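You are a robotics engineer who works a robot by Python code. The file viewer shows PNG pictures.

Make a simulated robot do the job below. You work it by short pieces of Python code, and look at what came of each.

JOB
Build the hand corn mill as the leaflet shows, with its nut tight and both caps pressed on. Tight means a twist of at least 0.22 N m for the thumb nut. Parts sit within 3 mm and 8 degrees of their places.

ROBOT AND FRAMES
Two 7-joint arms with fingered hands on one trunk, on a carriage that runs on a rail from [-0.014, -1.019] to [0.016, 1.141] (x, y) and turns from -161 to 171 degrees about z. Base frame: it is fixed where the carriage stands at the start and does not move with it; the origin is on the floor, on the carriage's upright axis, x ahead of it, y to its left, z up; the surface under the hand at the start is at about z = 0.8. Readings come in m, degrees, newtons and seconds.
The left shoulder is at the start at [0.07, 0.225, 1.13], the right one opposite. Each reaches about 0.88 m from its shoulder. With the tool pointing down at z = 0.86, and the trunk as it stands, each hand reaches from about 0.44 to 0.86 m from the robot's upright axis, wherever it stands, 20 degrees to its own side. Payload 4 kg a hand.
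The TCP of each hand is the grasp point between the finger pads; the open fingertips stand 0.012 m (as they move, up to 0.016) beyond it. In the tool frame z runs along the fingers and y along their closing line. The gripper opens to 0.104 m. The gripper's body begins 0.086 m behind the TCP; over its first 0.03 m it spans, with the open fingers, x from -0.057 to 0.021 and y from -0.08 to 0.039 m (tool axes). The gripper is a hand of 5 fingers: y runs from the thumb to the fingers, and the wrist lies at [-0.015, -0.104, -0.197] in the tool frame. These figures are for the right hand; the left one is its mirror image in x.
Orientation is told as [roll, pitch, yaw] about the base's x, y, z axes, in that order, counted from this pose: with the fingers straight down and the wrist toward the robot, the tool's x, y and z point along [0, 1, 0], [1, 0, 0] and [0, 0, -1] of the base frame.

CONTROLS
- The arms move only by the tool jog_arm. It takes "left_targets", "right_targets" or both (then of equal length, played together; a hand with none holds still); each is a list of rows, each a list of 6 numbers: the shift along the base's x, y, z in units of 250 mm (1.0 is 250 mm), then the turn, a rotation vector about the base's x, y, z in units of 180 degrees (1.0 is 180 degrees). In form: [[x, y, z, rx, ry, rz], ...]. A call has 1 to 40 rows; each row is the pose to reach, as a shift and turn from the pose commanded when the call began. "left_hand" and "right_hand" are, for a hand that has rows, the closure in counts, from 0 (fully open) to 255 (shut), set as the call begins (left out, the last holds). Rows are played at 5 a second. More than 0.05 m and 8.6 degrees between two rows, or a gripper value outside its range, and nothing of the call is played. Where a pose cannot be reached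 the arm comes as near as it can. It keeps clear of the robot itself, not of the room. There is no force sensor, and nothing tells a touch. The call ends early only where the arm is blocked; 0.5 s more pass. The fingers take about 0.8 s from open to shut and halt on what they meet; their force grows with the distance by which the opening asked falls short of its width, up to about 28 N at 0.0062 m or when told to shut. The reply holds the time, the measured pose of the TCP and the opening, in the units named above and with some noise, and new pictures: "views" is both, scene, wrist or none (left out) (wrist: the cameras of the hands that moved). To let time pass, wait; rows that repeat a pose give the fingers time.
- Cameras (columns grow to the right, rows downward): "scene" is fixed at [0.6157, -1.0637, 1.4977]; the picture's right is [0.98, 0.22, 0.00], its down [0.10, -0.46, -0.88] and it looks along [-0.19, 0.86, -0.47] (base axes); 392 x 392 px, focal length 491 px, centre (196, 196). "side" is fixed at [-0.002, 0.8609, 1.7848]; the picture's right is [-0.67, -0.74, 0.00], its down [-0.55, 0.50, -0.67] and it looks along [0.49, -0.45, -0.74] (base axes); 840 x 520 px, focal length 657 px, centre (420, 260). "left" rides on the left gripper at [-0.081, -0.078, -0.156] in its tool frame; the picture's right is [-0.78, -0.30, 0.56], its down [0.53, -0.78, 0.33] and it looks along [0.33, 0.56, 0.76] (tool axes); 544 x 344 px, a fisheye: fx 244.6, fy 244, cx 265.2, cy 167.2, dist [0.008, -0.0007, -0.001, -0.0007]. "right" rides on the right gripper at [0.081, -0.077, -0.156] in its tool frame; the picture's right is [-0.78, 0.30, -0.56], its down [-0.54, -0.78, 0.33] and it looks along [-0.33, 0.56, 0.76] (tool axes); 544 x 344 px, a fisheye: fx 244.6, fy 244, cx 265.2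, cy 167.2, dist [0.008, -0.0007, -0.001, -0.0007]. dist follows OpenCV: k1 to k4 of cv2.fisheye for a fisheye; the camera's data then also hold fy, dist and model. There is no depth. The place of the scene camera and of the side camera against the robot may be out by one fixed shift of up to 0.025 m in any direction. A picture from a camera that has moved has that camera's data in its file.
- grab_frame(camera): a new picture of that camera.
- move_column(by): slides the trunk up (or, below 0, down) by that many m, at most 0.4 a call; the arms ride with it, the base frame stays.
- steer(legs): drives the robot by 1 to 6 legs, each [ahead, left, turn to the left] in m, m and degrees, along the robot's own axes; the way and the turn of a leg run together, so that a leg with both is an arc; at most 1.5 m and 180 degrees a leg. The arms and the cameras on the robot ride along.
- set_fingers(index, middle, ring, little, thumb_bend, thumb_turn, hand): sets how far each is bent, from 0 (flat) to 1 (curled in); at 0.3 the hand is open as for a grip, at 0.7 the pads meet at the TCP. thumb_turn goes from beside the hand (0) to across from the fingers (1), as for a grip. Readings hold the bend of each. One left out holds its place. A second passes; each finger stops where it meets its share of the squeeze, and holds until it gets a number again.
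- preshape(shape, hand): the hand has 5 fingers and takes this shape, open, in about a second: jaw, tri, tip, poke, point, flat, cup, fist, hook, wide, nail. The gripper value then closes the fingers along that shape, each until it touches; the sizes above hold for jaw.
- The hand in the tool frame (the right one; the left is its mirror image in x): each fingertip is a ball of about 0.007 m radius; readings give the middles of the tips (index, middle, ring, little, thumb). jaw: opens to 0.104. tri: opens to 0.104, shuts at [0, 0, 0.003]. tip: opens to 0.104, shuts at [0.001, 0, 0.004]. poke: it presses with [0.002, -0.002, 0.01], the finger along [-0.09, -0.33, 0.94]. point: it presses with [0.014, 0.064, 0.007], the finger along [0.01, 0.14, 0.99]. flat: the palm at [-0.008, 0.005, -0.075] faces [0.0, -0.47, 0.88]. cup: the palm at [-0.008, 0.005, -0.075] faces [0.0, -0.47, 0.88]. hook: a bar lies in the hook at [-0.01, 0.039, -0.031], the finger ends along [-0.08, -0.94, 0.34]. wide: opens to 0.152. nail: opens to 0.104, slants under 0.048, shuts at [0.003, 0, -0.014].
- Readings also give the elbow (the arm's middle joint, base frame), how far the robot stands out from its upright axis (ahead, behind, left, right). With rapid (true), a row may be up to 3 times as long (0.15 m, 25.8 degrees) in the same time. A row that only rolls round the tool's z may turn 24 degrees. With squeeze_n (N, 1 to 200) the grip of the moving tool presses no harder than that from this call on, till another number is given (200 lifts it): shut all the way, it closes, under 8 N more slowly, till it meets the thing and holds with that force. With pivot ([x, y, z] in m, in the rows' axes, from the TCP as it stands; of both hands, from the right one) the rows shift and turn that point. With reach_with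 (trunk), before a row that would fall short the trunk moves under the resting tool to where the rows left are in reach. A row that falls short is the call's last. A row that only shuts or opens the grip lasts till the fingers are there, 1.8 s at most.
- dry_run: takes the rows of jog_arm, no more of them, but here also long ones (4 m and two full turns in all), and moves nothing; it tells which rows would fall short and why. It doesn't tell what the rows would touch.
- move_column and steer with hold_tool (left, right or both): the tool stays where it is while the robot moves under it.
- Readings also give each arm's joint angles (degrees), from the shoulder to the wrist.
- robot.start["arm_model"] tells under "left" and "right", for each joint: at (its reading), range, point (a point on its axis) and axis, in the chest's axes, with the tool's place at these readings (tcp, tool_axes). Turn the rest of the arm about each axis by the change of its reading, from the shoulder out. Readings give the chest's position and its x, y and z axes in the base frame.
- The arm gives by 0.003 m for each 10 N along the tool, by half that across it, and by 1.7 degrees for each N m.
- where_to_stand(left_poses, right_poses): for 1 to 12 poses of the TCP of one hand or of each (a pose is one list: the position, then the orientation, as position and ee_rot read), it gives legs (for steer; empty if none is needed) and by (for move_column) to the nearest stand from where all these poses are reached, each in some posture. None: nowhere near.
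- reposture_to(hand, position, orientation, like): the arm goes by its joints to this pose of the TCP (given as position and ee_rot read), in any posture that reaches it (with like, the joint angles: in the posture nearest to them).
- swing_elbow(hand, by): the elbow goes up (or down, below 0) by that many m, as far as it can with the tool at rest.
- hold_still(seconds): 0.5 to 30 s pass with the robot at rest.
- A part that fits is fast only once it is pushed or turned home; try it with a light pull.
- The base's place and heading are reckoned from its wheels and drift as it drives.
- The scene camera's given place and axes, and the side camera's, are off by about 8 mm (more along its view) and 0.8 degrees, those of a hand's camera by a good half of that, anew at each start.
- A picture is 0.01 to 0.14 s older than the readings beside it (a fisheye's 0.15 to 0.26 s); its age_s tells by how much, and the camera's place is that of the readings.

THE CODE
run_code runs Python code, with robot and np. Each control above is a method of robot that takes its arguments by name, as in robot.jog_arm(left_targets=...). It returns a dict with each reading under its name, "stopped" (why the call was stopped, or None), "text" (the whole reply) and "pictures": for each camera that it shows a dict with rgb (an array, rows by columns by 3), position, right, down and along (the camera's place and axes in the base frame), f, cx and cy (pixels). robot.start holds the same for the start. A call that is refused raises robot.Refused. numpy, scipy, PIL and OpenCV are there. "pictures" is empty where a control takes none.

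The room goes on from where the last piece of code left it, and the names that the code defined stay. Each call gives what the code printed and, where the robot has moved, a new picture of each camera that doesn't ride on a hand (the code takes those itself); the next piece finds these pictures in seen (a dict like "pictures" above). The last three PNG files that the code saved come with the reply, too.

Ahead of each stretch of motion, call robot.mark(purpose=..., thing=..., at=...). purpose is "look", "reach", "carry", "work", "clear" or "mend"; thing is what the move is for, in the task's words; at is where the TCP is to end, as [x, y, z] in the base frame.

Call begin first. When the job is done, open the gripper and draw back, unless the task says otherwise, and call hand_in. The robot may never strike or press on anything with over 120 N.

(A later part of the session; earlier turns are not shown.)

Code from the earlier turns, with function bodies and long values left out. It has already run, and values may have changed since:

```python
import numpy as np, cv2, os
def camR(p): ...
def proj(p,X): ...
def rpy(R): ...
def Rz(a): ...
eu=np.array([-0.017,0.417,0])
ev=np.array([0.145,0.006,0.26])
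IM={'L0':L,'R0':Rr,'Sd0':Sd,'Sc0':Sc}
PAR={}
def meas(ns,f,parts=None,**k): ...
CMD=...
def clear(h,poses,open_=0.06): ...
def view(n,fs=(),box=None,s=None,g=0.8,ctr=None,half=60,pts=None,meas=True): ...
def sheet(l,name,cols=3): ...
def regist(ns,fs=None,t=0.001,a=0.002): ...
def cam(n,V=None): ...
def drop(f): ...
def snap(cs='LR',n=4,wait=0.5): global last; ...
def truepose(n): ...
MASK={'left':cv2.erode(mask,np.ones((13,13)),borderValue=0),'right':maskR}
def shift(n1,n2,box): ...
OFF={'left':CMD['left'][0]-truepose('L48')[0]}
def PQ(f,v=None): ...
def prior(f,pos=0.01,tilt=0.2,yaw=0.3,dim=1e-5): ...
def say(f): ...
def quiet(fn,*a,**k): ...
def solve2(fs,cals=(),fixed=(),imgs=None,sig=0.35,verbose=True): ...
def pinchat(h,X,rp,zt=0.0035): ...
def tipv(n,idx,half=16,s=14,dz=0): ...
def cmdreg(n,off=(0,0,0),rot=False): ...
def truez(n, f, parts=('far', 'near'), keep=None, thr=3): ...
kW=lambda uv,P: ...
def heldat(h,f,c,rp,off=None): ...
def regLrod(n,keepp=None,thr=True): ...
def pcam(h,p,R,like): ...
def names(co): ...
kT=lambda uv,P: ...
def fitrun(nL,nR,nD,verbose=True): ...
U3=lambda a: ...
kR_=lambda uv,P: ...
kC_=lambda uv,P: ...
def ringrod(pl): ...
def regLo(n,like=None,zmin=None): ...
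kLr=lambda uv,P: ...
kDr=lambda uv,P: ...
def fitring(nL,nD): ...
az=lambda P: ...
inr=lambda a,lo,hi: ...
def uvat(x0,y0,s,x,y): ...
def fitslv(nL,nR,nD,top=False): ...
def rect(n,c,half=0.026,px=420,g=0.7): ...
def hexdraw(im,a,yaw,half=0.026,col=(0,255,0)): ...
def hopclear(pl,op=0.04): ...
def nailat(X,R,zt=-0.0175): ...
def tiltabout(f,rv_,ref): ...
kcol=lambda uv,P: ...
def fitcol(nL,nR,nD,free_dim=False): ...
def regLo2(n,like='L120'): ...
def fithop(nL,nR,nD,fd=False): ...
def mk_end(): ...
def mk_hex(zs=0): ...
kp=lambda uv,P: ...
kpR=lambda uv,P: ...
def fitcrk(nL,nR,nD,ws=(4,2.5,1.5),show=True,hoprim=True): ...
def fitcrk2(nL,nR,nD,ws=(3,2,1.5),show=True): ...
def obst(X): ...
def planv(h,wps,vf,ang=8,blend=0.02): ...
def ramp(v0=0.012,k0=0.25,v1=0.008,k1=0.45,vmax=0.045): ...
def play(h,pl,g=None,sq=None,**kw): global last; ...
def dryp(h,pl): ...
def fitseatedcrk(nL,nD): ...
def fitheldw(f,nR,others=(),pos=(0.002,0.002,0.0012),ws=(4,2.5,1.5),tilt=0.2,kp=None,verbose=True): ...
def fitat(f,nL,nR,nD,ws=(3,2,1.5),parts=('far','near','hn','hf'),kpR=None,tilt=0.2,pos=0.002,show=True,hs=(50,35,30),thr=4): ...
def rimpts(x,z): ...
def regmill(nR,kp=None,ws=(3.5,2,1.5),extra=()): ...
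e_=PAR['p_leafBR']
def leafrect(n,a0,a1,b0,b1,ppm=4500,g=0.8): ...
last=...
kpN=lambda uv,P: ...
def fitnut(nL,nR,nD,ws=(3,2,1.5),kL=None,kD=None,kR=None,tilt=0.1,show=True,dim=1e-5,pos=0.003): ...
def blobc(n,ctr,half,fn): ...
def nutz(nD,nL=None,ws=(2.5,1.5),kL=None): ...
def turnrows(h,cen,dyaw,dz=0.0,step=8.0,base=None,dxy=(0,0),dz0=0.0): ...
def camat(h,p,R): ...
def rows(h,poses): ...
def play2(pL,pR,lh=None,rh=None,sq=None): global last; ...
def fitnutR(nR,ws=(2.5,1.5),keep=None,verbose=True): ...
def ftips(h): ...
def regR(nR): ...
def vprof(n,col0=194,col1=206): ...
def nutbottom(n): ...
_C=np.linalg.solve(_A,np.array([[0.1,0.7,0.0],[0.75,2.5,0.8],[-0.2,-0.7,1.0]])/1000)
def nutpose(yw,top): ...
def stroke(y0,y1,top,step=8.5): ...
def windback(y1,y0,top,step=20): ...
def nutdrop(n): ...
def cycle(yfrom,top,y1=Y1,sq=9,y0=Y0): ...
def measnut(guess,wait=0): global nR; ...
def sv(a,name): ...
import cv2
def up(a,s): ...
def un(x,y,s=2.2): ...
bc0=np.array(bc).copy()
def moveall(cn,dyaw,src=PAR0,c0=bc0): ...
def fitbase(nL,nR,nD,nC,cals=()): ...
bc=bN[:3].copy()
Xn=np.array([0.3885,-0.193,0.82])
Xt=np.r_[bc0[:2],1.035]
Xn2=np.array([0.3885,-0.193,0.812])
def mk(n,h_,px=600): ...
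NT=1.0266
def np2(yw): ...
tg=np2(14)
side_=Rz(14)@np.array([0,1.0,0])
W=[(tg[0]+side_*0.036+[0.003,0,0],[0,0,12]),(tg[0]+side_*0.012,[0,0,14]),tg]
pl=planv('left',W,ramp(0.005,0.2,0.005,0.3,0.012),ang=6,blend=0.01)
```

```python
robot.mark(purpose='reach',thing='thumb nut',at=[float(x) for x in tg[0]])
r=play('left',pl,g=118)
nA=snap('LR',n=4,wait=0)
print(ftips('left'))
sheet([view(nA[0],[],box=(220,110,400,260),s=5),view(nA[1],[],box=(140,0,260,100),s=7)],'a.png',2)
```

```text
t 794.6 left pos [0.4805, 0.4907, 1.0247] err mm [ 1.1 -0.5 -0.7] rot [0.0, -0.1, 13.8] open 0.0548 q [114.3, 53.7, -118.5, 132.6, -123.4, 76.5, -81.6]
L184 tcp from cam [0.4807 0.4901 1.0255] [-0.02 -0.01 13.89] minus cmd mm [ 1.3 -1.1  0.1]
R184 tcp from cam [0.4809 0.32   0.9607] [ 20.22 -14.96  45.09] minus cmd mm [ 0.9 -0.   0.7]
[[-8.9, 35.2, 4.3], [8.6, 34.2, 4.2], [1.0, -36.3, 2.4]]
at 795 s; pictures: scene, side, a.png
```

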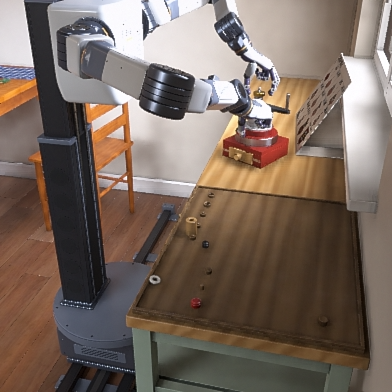

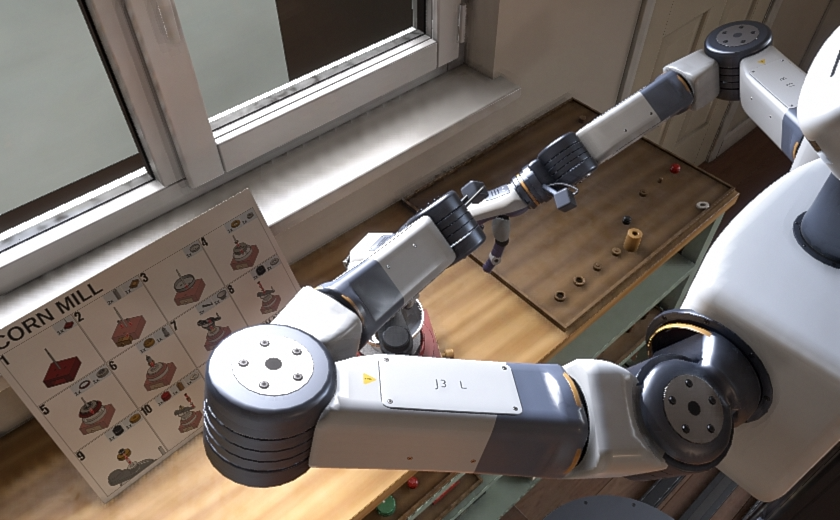

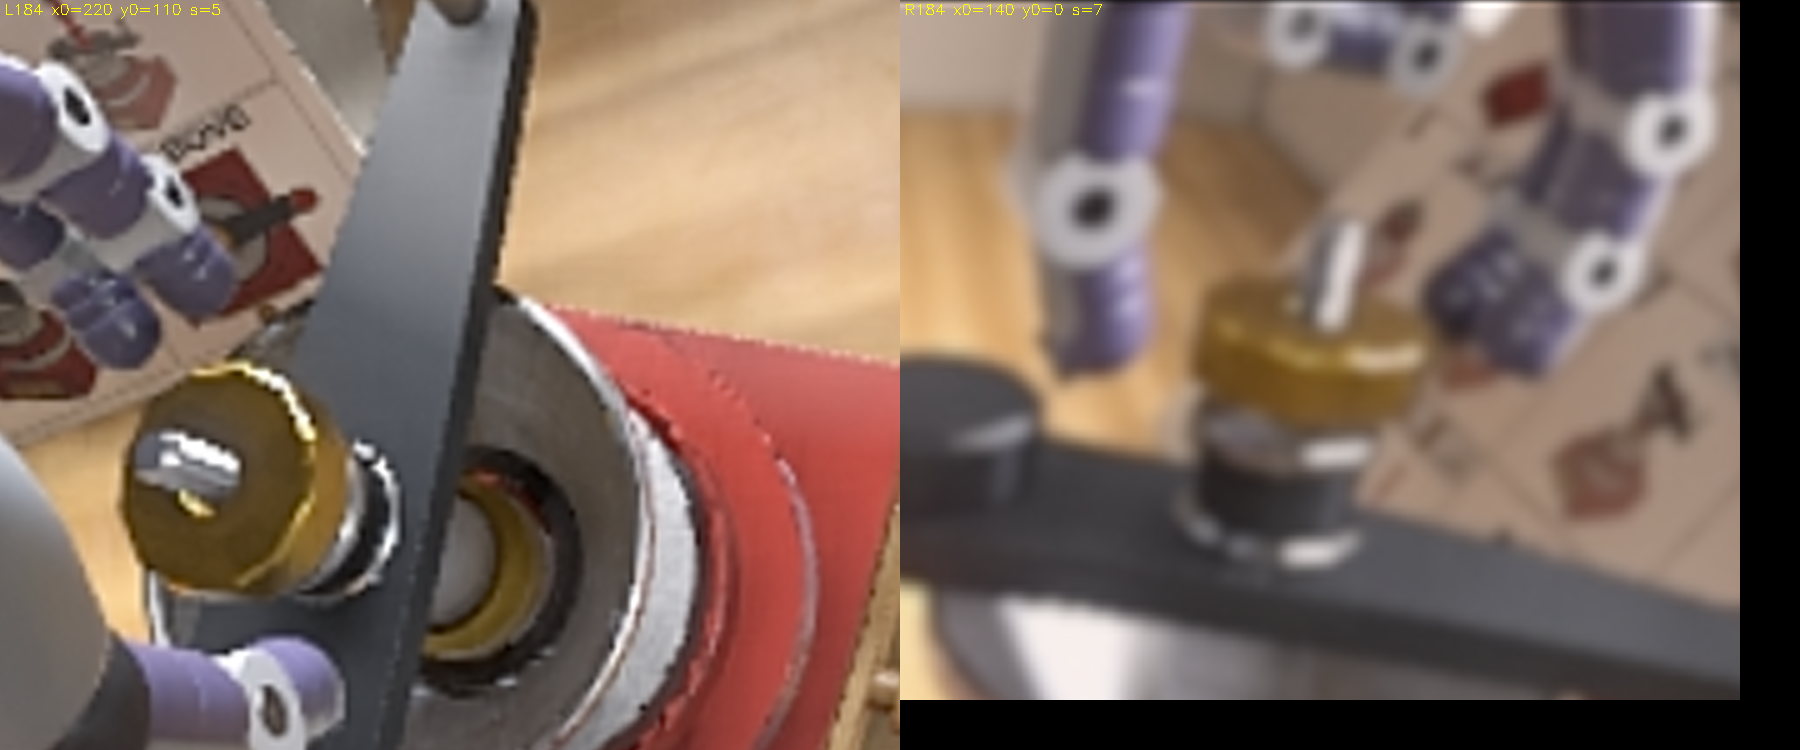

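```python
robot.mark(purpose='work',thing='thumb nut',at=[float(x) for x in np2(4)[0]])
r=play('left',[CMD['left']],g=255,sq=16)
nB=snap('LR',n=8,wait=0.5); print(ftips('left'))
if abs(last['left_opening']-0.03)<0.01:
    r=play('left',[np2(y) for y in (12.5,10,7.5,5,4)])
    nC=snap('LR',n=8,wait=0.5); print(ftips('left'))
    sheet([view(n[0],[],box=(220,110,400,260),s=5) for n in(nB,nC)]+[view(n[1],[],box=(140,0,260,100),s=7) for n in(nB,nC)],'a.png',2)
    print('base moved',shift(nB[1],nC[1],(105,170,235,240)),'bg',shift(nB[1],nC[1],(30,150,85,260)))
```

```text
t 796.1 left pos [0.4813, 0.4924, 1.0251] err mm [ 1.9  1.2 -0.3] rot [-0.1, -0.1, 13.8] open 0.0299 q [114.4, 53.8, -118.5, 132.6, -123.4, 76.4, -81.7]
L185 tcp from cam [0.4808 0.4904 1.0256] [-0.08 -0.03 13.83] minus cmd mm [ 1.4 -0.8  0.3]
R185 tcp from cam [0.4808 0.3201 0.9608] [ 20.22 -14.96  45.09] minus cmd mm [0.8 0.1 0.8]
[[-9.3, 19.9, 4.1], [8.4, 21.6, 3.6], [0.0, -24.5, 2.9]]
t 798.1 left pos [0.4811, 0.4927, 1.0247] err mm [ 1.7  1.5 -0.6] rot [0.1, -0.2, 4.1] open 0.0295 q [114.6, 57.6, -119.1, 132.8, -124.2, 69.7, -92.8]
L186 tcp from cam [0.4812 0.4898 1.0254] [ 0.06 -0.11  4.16] minus cmd mm [ 1.8 -1.4  0.2]
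R186 tcp from cam [0.4806 0.32   0.9609] [ 20.22 -14.97  45.09] minus cmd mm [0.6 0.  0.9]
[[-9.1, 19.5, 3.5], [9.0, 20.6, 4.1], [-2.9, -23.8, 3.1]]
base moved (array([ 0.07, -0.02]), 0.996) bg (array([0.  , 0.01]), 0.998)
at 799 s; pictures: scene, side, a.png
```

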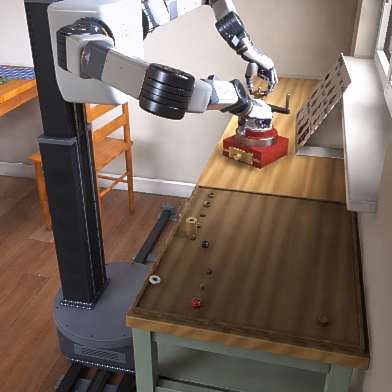

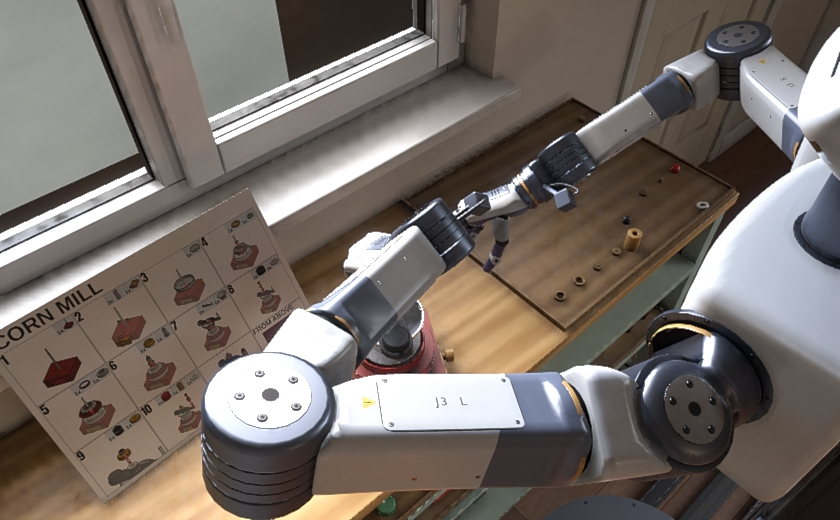

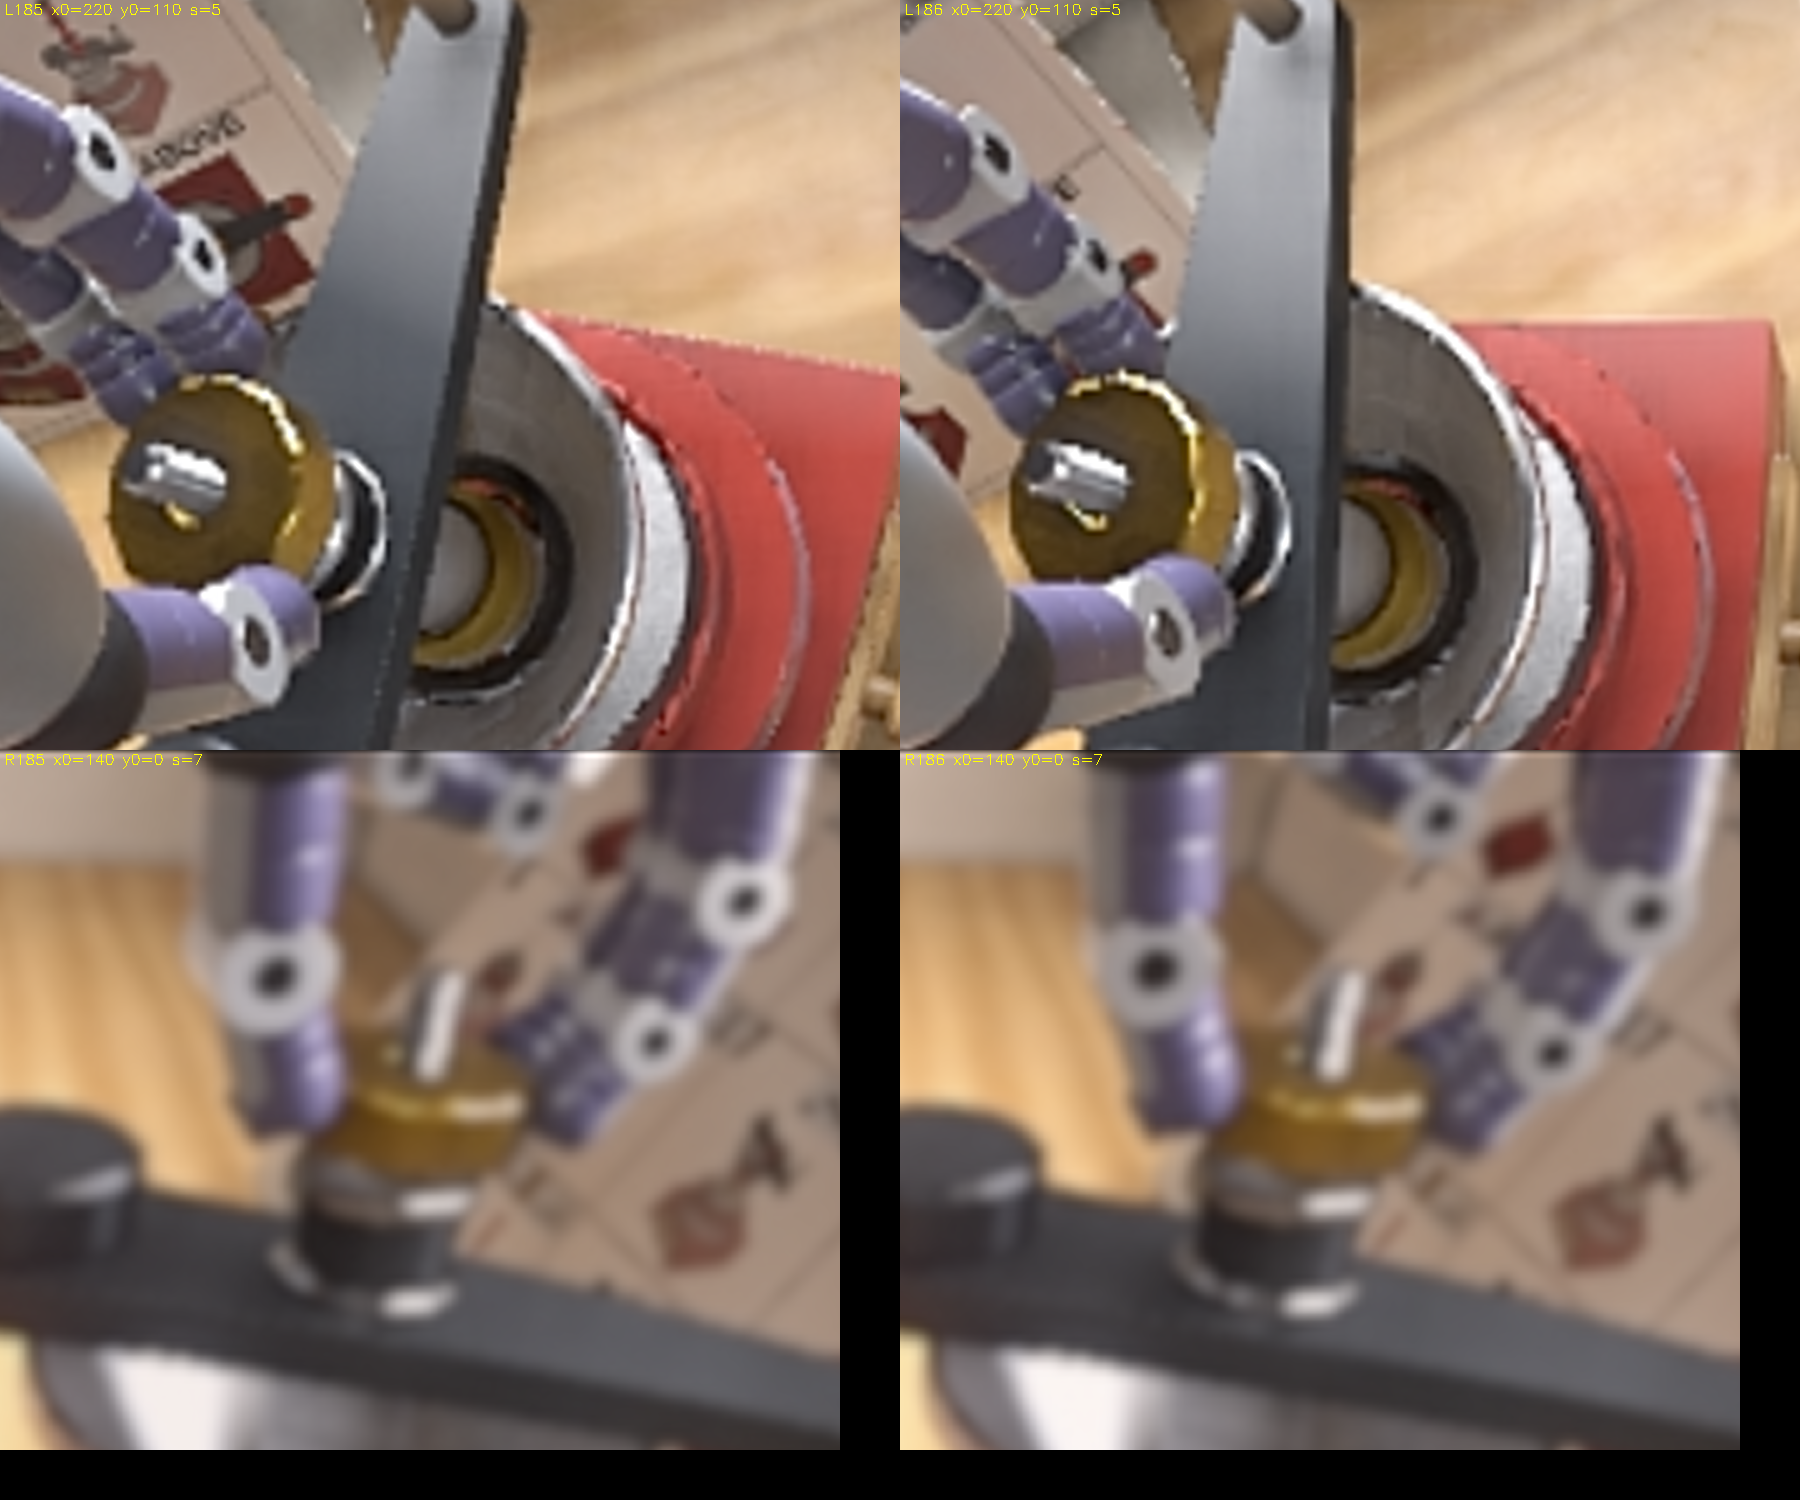

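```python
robot.mark(purpose='work',thing='thumb nut',at=[float(x) for x in np2(-6)[0]])
r=play('left',[np2(y) for y in (2.5,0,-2.5,-5,-6)],g=255,sq=20)
nD_=snap('LR',n=10,wait=0.5); print(ftips('left'))
sheet([view(n[0],[],box=(220,110,400,260),s=5) for n in(nC,nD_)]+[view(n[1],[],box=(165,20,235,95),s=11) for n in(nC,nD_)],'a.png',2)
print('base moved',shift(nB[1],nD_[1],(105,170,235,240)),'bg',shift(nB[1],nD_[1],(30,150,85,260)))
```

```text
t 799.9 left pos [0.4799, 0.4893, 1.0256] err mm [ 0.5 -2.   0.5] rot [-0.1, -0.1, -5.5] open 0.0279 q [114.8, 60.9, -119.4, 132.3, -122.8, 62.6, -104.5]
L187 tcp from cam [0.4799 0.4895 1.0257] [-0.3  -0.08 -5.57] minus cmd mm [ 0.5 -1.8  0.6]
R187 tcp from cam [0.4806 0.3206 0.9606] [ 20.27 -15.03  45.08] minus cmd mm [0.6 0.6 0.6]
[[-10.0, 18.0, 4.3], [10.1, 20.7, 4.2], [-3.2, -23.2, 2.8]]
base moved (array([ 0.1 , -0.29]), 0.991) bg (array([0.04, 0.09]), 0.997)
at 800 s; pictures: scene, side, a.png
```

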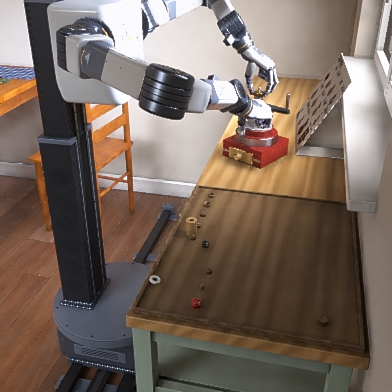

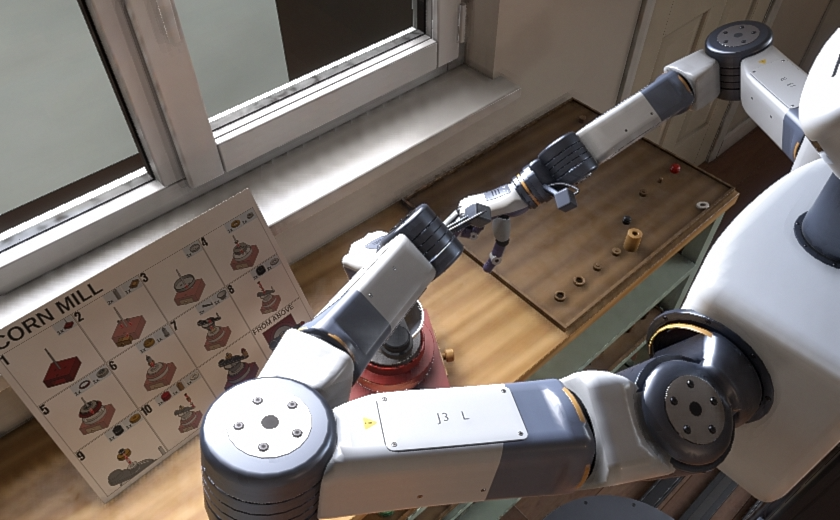

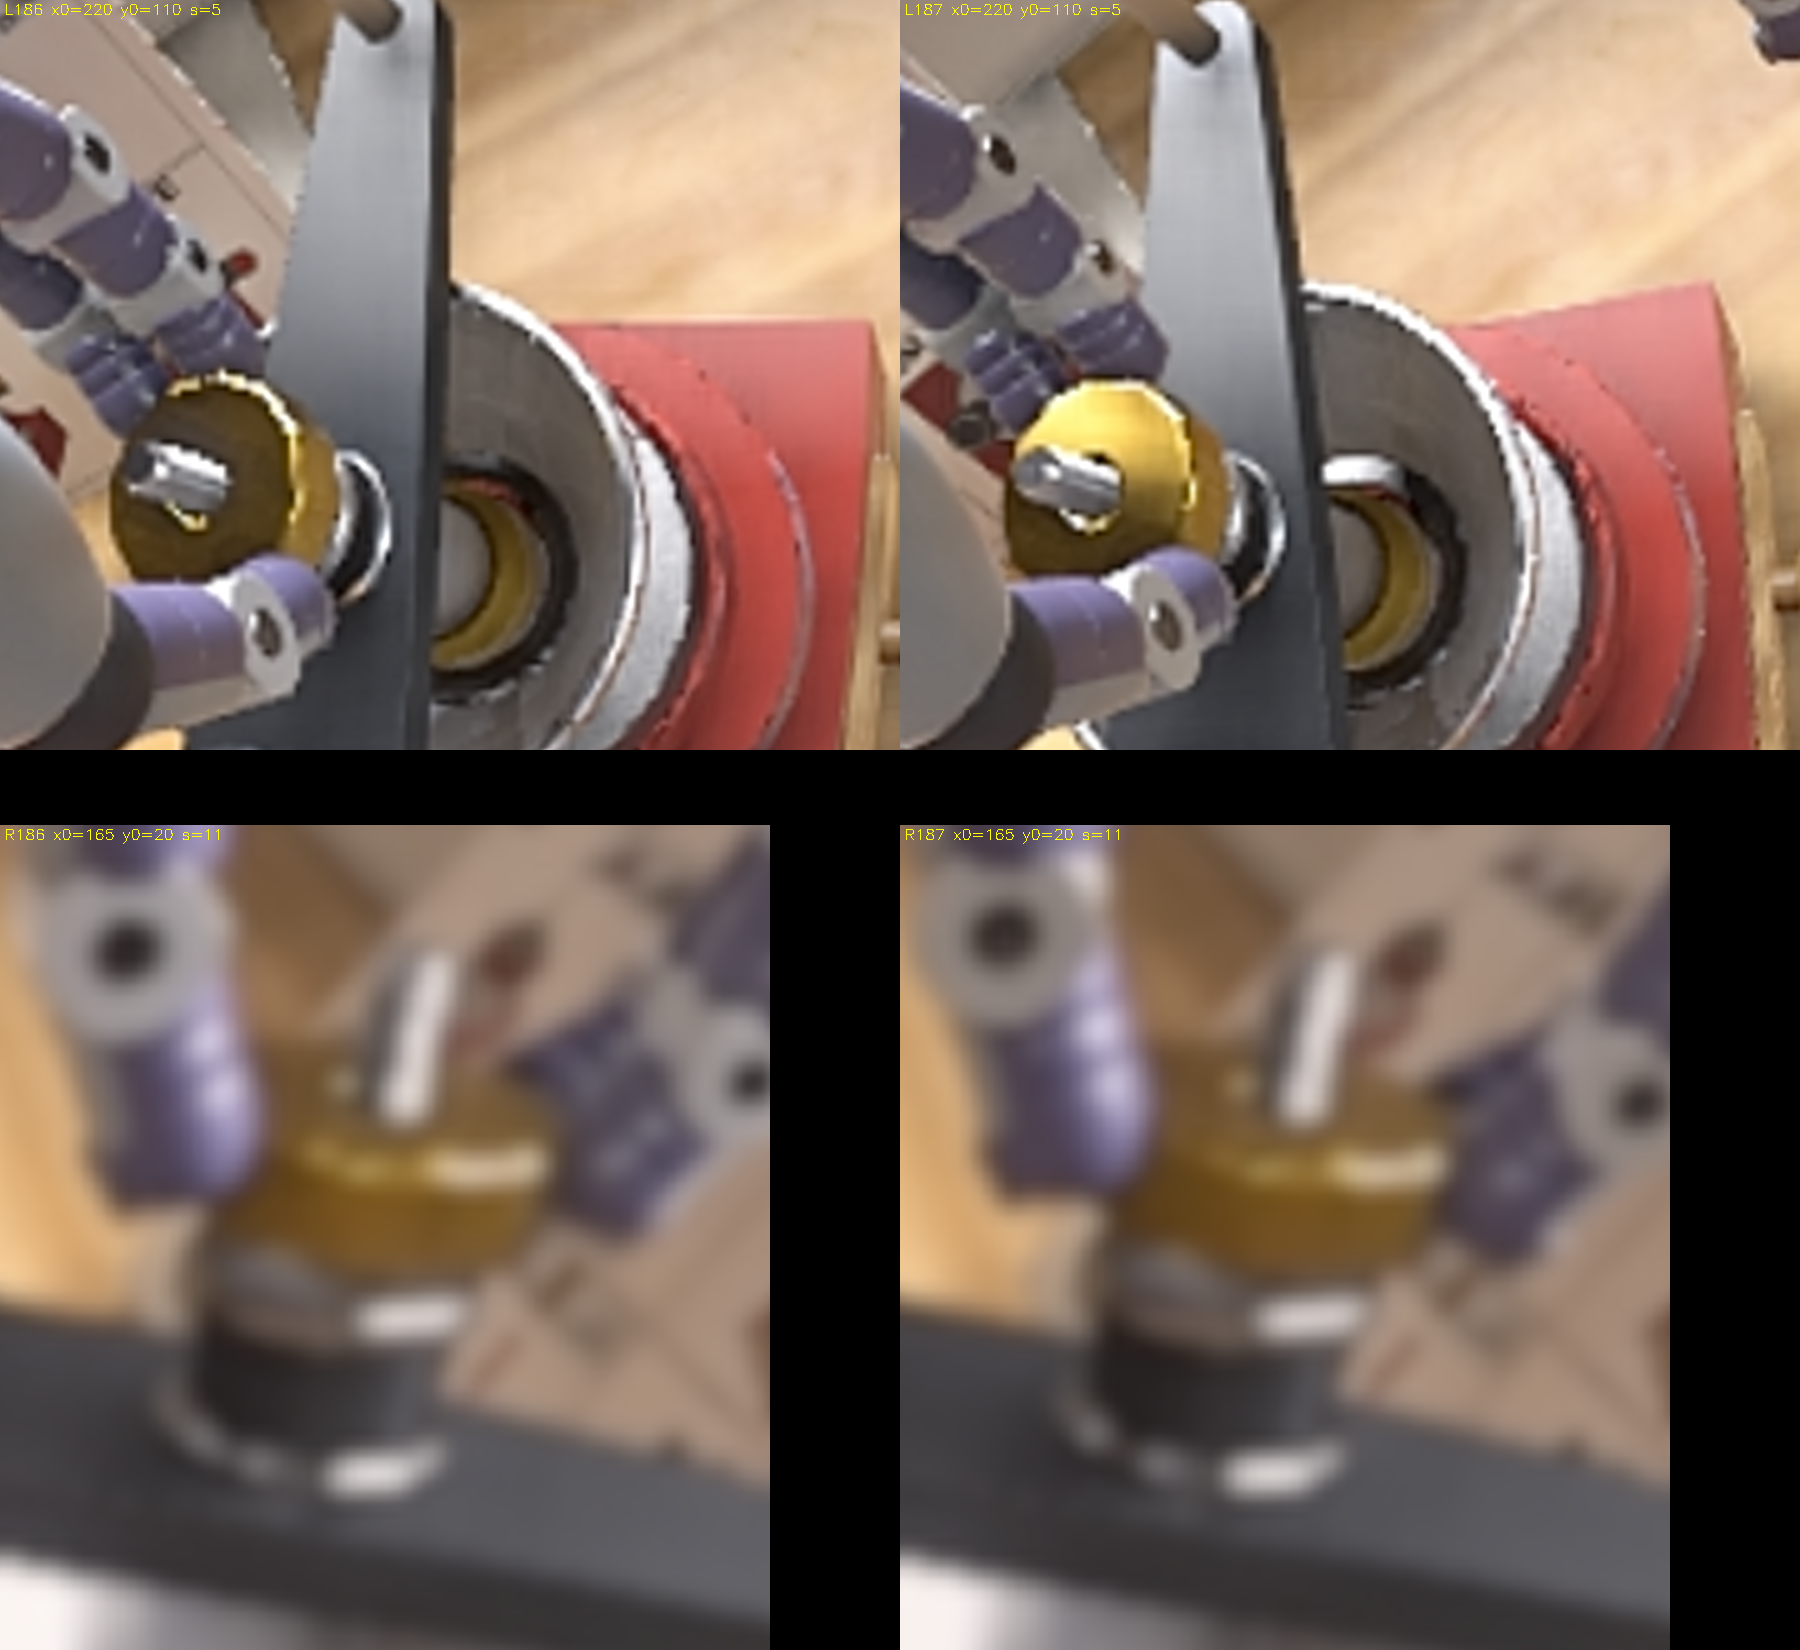

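```python
def lb(P): return Rz(-np.degrees(PAR['base'][3]))@(P-PAR['base'][:3])
def regLb(n,verbose=True):
    cmdreg(n,OFF['left']); 
    for w in (4,2.5,1.5):
        meas([n],'base',['F','Rt','Lf','B'],w=w,thr=4,keep=lambda uv,P: lb(P)[1]<-0.04)
        meas([n],'hop',['rim'],w=w,thr=4,keep=lambda uv,P: lb(P)[1]<-0.02)
        meas([n],'crk',['cwf','pin'],w=w,thr=4,keep=lambda uv,P: MASK['left'][int(uv[1]),int(uv[0])])
        quiet(regist,[n],['base','hop','crk'],0.002,0.004)
    if verbose: print(n,'cmd-true',np.round((IM[n]['cmd'][0]-truepose(n)[0])*1000,1),np.round(rpy(truepose(n)[1]),2),'cmd',np.round(rpy(IM[n]['cmd'][1]),2))
# crank from the 183 set first
def lx(P): c,Q=PQ('crk'); return ((P-c)@Q)
PAR['crk'][:2]=bc[:2]; prior('crk',[0.0005,0.0005,0.002],0.03,0.05,1e-5)
for w in (2.5,1.5):
    drop('crk')
    meas(['L183'],'crk',['cwf','pin','pt'],w=w,thr=3); meas(['R183'],'crk',['cwf'],w=w,thr=3); meas(['Sd183'],'crk',['cwf'],w=w,thr=3); meas(['Sc183'],'crk',['pin'],w=min(w,1.5),thr=3)
    solve2(['crk'],verbose=(w==1.5))
say('crk')
for n in ['L184','L185','L186','L187']: regLb(n)
ims_=[]
for n in ['L183','L184','L185','L186','L187']:
    ims_.append(rect(n,np.r_[bc[:2],1.0262],half=0.024,px=560,g=0.6))
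sheet(ims_,'a.png',3)
```

```text
crk [ 479.9  493.7  989.6  -27.8   -1.9 -481.3] +- [0.1 0.1 0.2 6.3 4.9 1.7]
{('L183', 'crk'): (24, 0.18), ('R183', 'crk'): (10, 0.26), ('Sd183', 'crk'): (10, 0.32), ('Sc183', 'crk'): (12, 0.23)}
crk c [0.4799 0.4937 0.9896] from rod mm [0.3 1.8] axis deg [-0.1  1.6] yaw -27.6 {'Lp': np.float64(106.4), 'Lc': np.float64(59.7), 'w0': np.float64(23.9), 'w1': np.float64(11.8), 't': np.float64(9.4), 'rc': np.float64(19.3), 'hc': np.float64(12.4), 'rp': np.float64(5.2), 'hp': np.float64(51.6), 'a': np.float64(8.3)}
L184 cmd-true [-1.6 -1.3 -0.4] [ 0.38 -0.36 13.92] cmd [ 0.  0. 14.]
L185 cmd-true [-3.4  0.6 -0.2] [ 0.35 -0.36 13.83] cmd [ 0.  0. 14.]
L186 cmd-true [-2.8  0.8  0.3] [ 0.66 -0.35  4.25] cmd [0. 0. 4.]
L187 cmd-true [-2.3  2.3  0.9] [ 0.21 -0.26 -5.7 ] cmd [ 0.  0. -6.]
at 800 s; pictures: a.png
```

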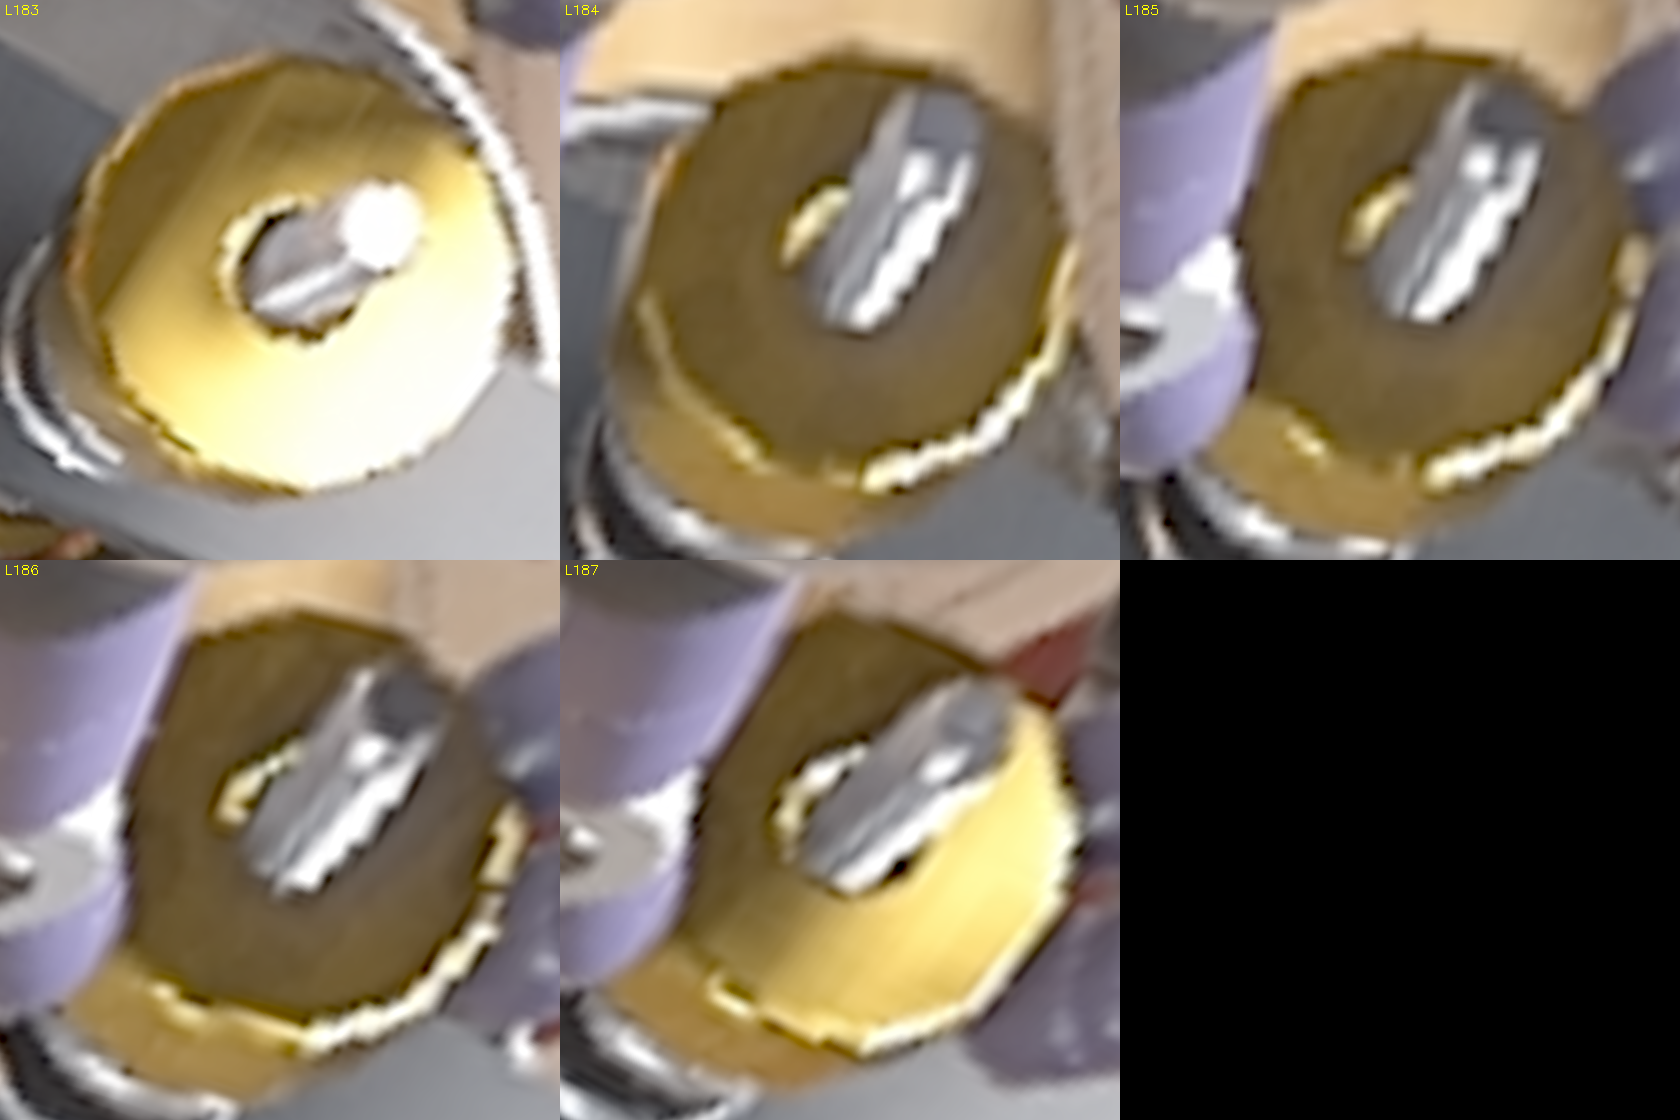

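```python
robot.mark(purpose='clear',thing='thumb nut',at=[float(x) for x in CMD['left'][0]])
r=play('left',[CMD['left']],g=118)
nE=snap('LR',n=10,wait=0.5); print(ftips('left'))
regLb(nE[0])
print('base moved',shift(nB[1],nE[1],(105,170,235,240)),'bg',shift(nB[1],nE[1],(30,150,85,260)))
print('left picture spring-back far bg',shift('L187',nE[0],(100,10,220,90)),shift('L187',nE[0],(400,200,480,280)))
sheet([rect(n,np.r_[bc[:2],1.0262],half=0.024,px=560,g=0.6) for n in('L184','L187',nE[0])]+[view(n,[],box=(165,20,235,95),s=8) for n in('R184','R187',nE[1])],'a.png',3)
```

```text
t 801.9 left pos [0.4803, 0.4907, 1.0241] err mm [ 0.9 -0.6 -1. ] rot [-0.2, -0.1, -6.1] open 0.0562 q [114.8, 61.1, -119.5, 132.2, -122.9, 62.1, -105.2]
L188 tcp from cam [0.4803 0.4914 1.0225] [-0.07 -0.05 -6.05] minus cmd mm [ 1.   0.1 -2.6]
R188 tcp from cam [0.481  0.3218 0.9601] [ 20.21 -14.96  45.13] minus cmd mm [1.  1.8 0.1]
[[-8.5, 35.0, 4.4], [9.1, 34.8, 4.5], [0.0, -36.4, 3.3]]
L188 cmd-true [-2.9  1.   1.9] [ 0.24 -0.29 -6.07] cmd [ 0.  0. -6.]
base moved (array([0.01, 0.04]), 0.994) bg (array([-0.01, -0.  ]), 0.999)
left picture spring-back far bg (array([-1.13,  1.02]), 0.987) (array([ 0.96, -0.89]), 0.995)
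at 802 s; pictures: scene, side, a.png
```

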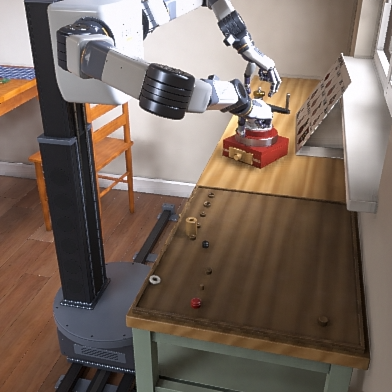

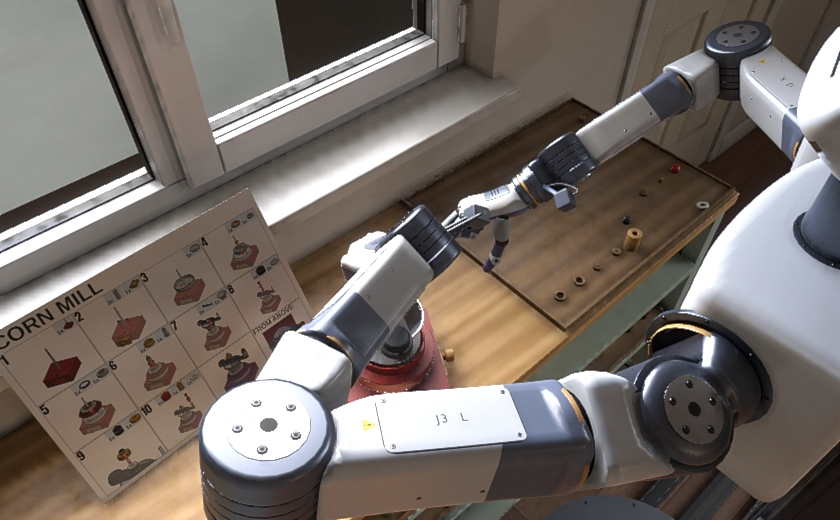

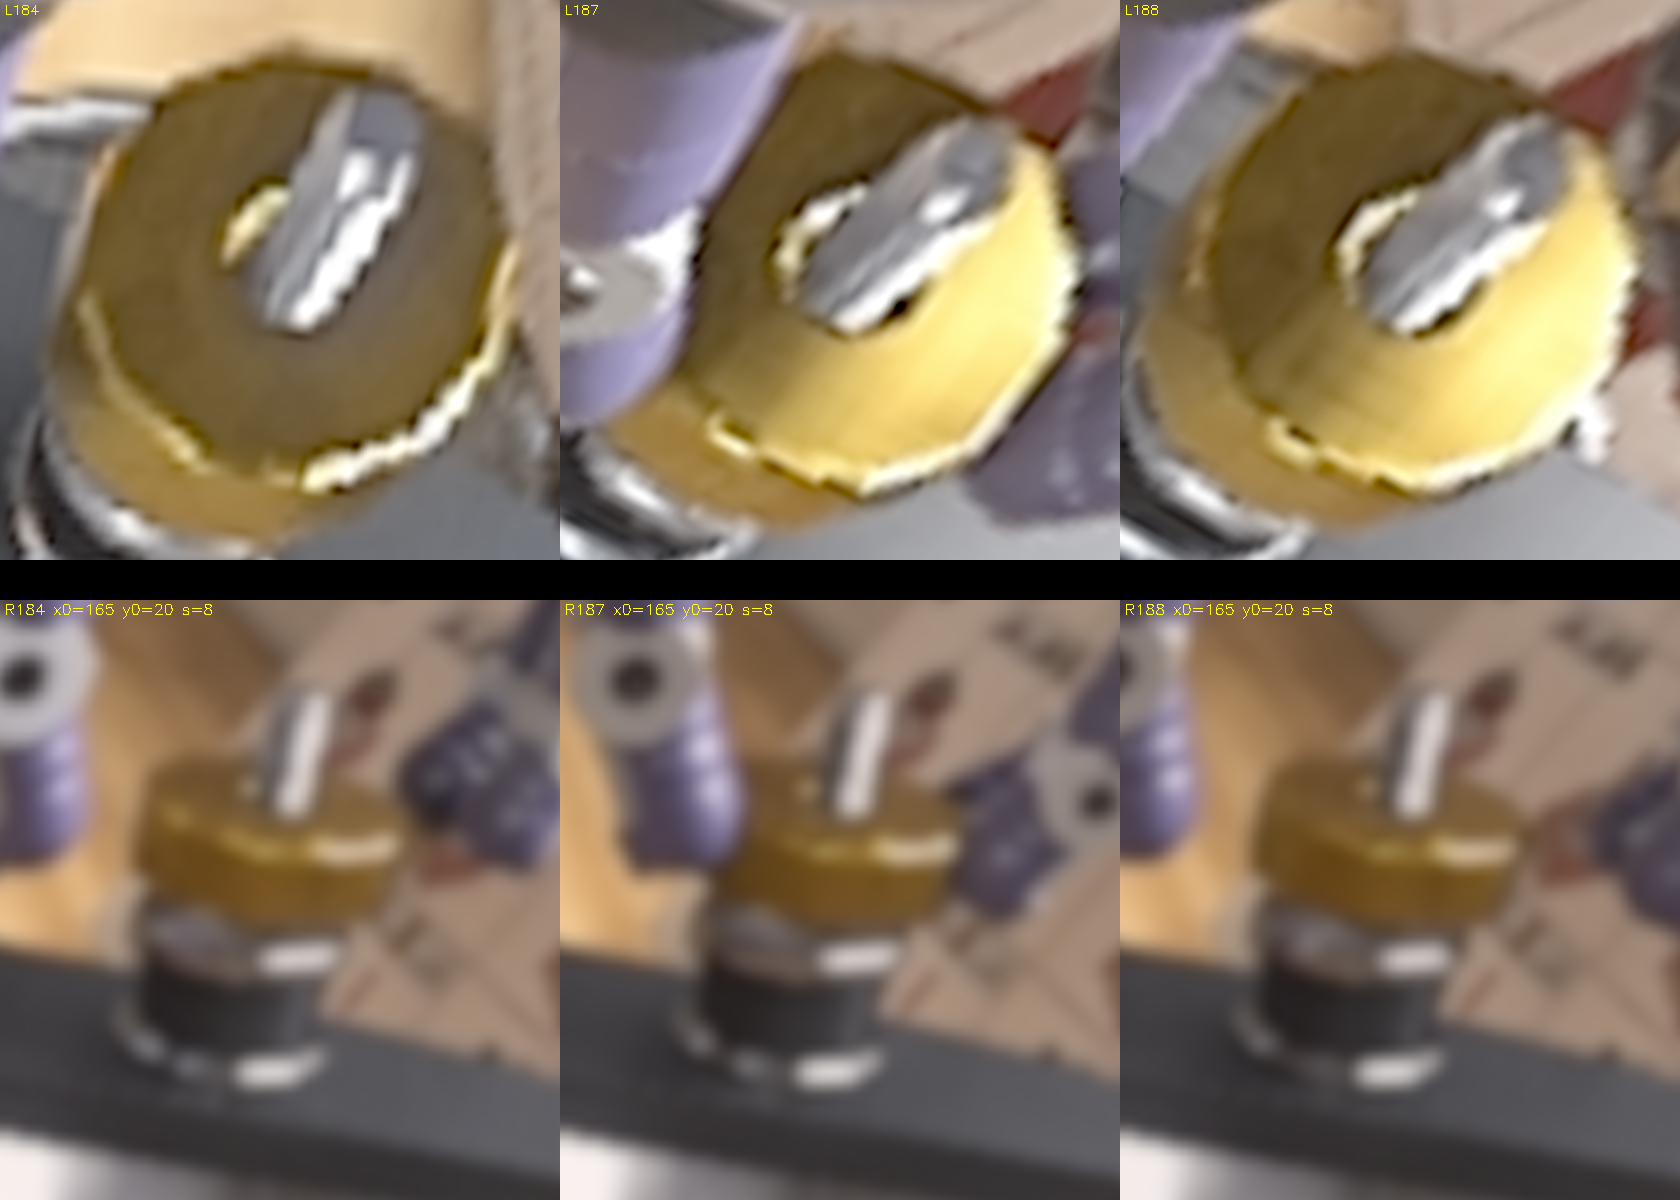

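```python
from scipy.optimize import least_squares
from scipy.spatial.transform import Rotation as Rot
from scipy.ndimage import map_coordinates, gaussian_filter1d
def rays(p,uv):
    uv=np.atleast_2d(uv); K=np.array([[p['f'],0,p['cx']],[0,p['fy'],p['cy']],[0,0,1.]])
    x=cv2.fisheye.undistortPoints(uv.reshape(-1,1,2).astype(np.float64),K,np.array(p['dist'],float)).reshape(-1,2)
    d=np.c_[x,np.ones(len(x))]; return d/np.linalg.norm(d,axis=1)[:,None]
def relpose(n1,n2):
    g=lambda n: cv2.cvtColor(np.clip(IM[n]['rgb'],0,255).astype(np.uint8),cv2.COLOR_RGB2GRAY)
    a,b=g(n1),g(n2); m=(MASK['left']>0).astype(np.uint8); m=cv2.erode(m,np.ones((15,15),np.uint8)); m[120:344,150:300]=0; m[0:140,380:]=0
    P=cv2.goodFeaturesToTrack(a,200,0.01,6,mask=m); Q,st,er=cv2.calcOpticalFlowPyrLK(a,b,P,None,winSize=(15,15),maxLevel=1)
    P,Q=P[st[:,0]==1,0],Q[st[:,0]==1,0]; c=cam(n1); Rc=camR(c); d1=rays(c,P)@Rc.T; d2=rays(c,Q)@Rc.T; o=c['position']
    t=np.full(len(P),5.0)
    for z,test in[(0.803,lambda X:(X[:,0]>0.3)&(X[:,0]<0.775))]:
        tt=(z-o[2])/d1[:,2]; X=o+d1*tt[:,None]; k=(tt>0)&test(X); t[k]=tt[k]
    nrm=np.cross(eu,ev); tt=((e_-o)@nrm)/(d1@nrm); X=o+d1*tt[:,None]; k=(tt>0)&(X[:,1]>0.53)&(X[:,2]<1.066)&(X[:,2]>0.805); t[k]=tt[k]
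    tt=(0.78-o[0])/d1[:,0]; k=(t==5)&(tt>0); t[k]=tt[k]; k=(t==5); t[k]=1.3
    X=o+d1*t[:,None]; k=np.hypot(X[:,0]-0.48,X[:,1]-0.45)>0.16; X,d2=X[k],d2[k]
    def f(x):
        d=(X-o-x[:3]); d/=np.linalg.norm(d,axis=1)[:,None]; return ((d@Rot.from_rotvec(x[3:]).as_matrix())-d2).ravel()*244
    s=least_squares(f,np.zeros(6),loss='soft_l1',f_scale=0.15,x_scale=1e-3)
    print(n1,n2,len(X),'cam shift mm',np.round(s.x[:3]*1000,2),'rot deg',np.round(np.degrees(s.x[3:]),3),'med',np.round(np.median(np.abs(s.fun)),3))
relpose('L187','L188'); relpose('L184','L185')
def phase(n,a0,a1,z=1.0256):
    p=cam(n); an=np.radians(np.arange(a0,a1,2.0)); rr=np.arange(0.0150,0.0225,0.0001); out=[]
    for a in an:
        P=np.c_[bc[0]+0.0005+rr*np.cos(a),bc[1]+0.0005+rr*np.sin(a),np.full(len(rr),z)]; uv=proj(p,P)
        pr=np.stack([map_coordinates(p['rgb'][...,c].astype(float),[uv[:,1],uv[:,0]],order=3) for c in range(3)],-1)
        ye=(pr[:,0]-pr[:,2])/(pr.sum(1)+1)*300; gq=np.abs(gaussian_filter1d(pr[:,2],4,order=1)); out.append(rr[np.argmax(gq)])
    out=np.array(out); A=np.c_[np.ones(len(an)),np.cos(an),np.sin(an),np.cos(12*an),np.sin(12*an)]
    s=least_squares(lambda x:(A@x-out)*1000,np.r_[0.0184,0,0,0,0],loss='soft_l1',f_scale=0.1,x_scale=1e-3).x
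    print(n,'vertex at',round(np.degrees(np.arctan2(s[4],s[3]))/12%30,1),'amp mm',round(np.hypot(s[3],s[4])*1000,2),'r',round(s[0]*1000,1))
for n in['L183','L184','L185','L186','L187','L188']: phase(n,50,125)
for n in['L183','L184','L188']: phase(n,60,170)
```

```text
L187 L188 54 cam shift mm [ 2.   -1.66  0.62] rot deg [ 0.413  0.328 -0.109] med 0.164
L184 L185 101 cam shift mm [-0.46 -1.86 -1.66] rot deg [-0.173 -0.384 -0.105] med 0.14
L183 vertex at 28.5 amp mm 0.47 r 23.6
L184 vertex at 1.7 amp mm 0.24 r 20.4
L185 vertex at 2.6 amp mm 0.22 r 19.9
L186 vertex at 26.3 amp mm 0.27 r 17.2
L187 vertex at 11.5 amp mm 0.24 r 8.2
L188 vertex at 26.9 amp mm 0.27 r 12.7
L183 vertex at 29.3 amp mm 0.3 r 20.7
L184 vertex at 1.9 amp mm 0.08 r 17.6
L188 vertex at 28.3 amp mm 0.35 r 17.9
at 802 s; pictures: none, as the robot has not moved
```

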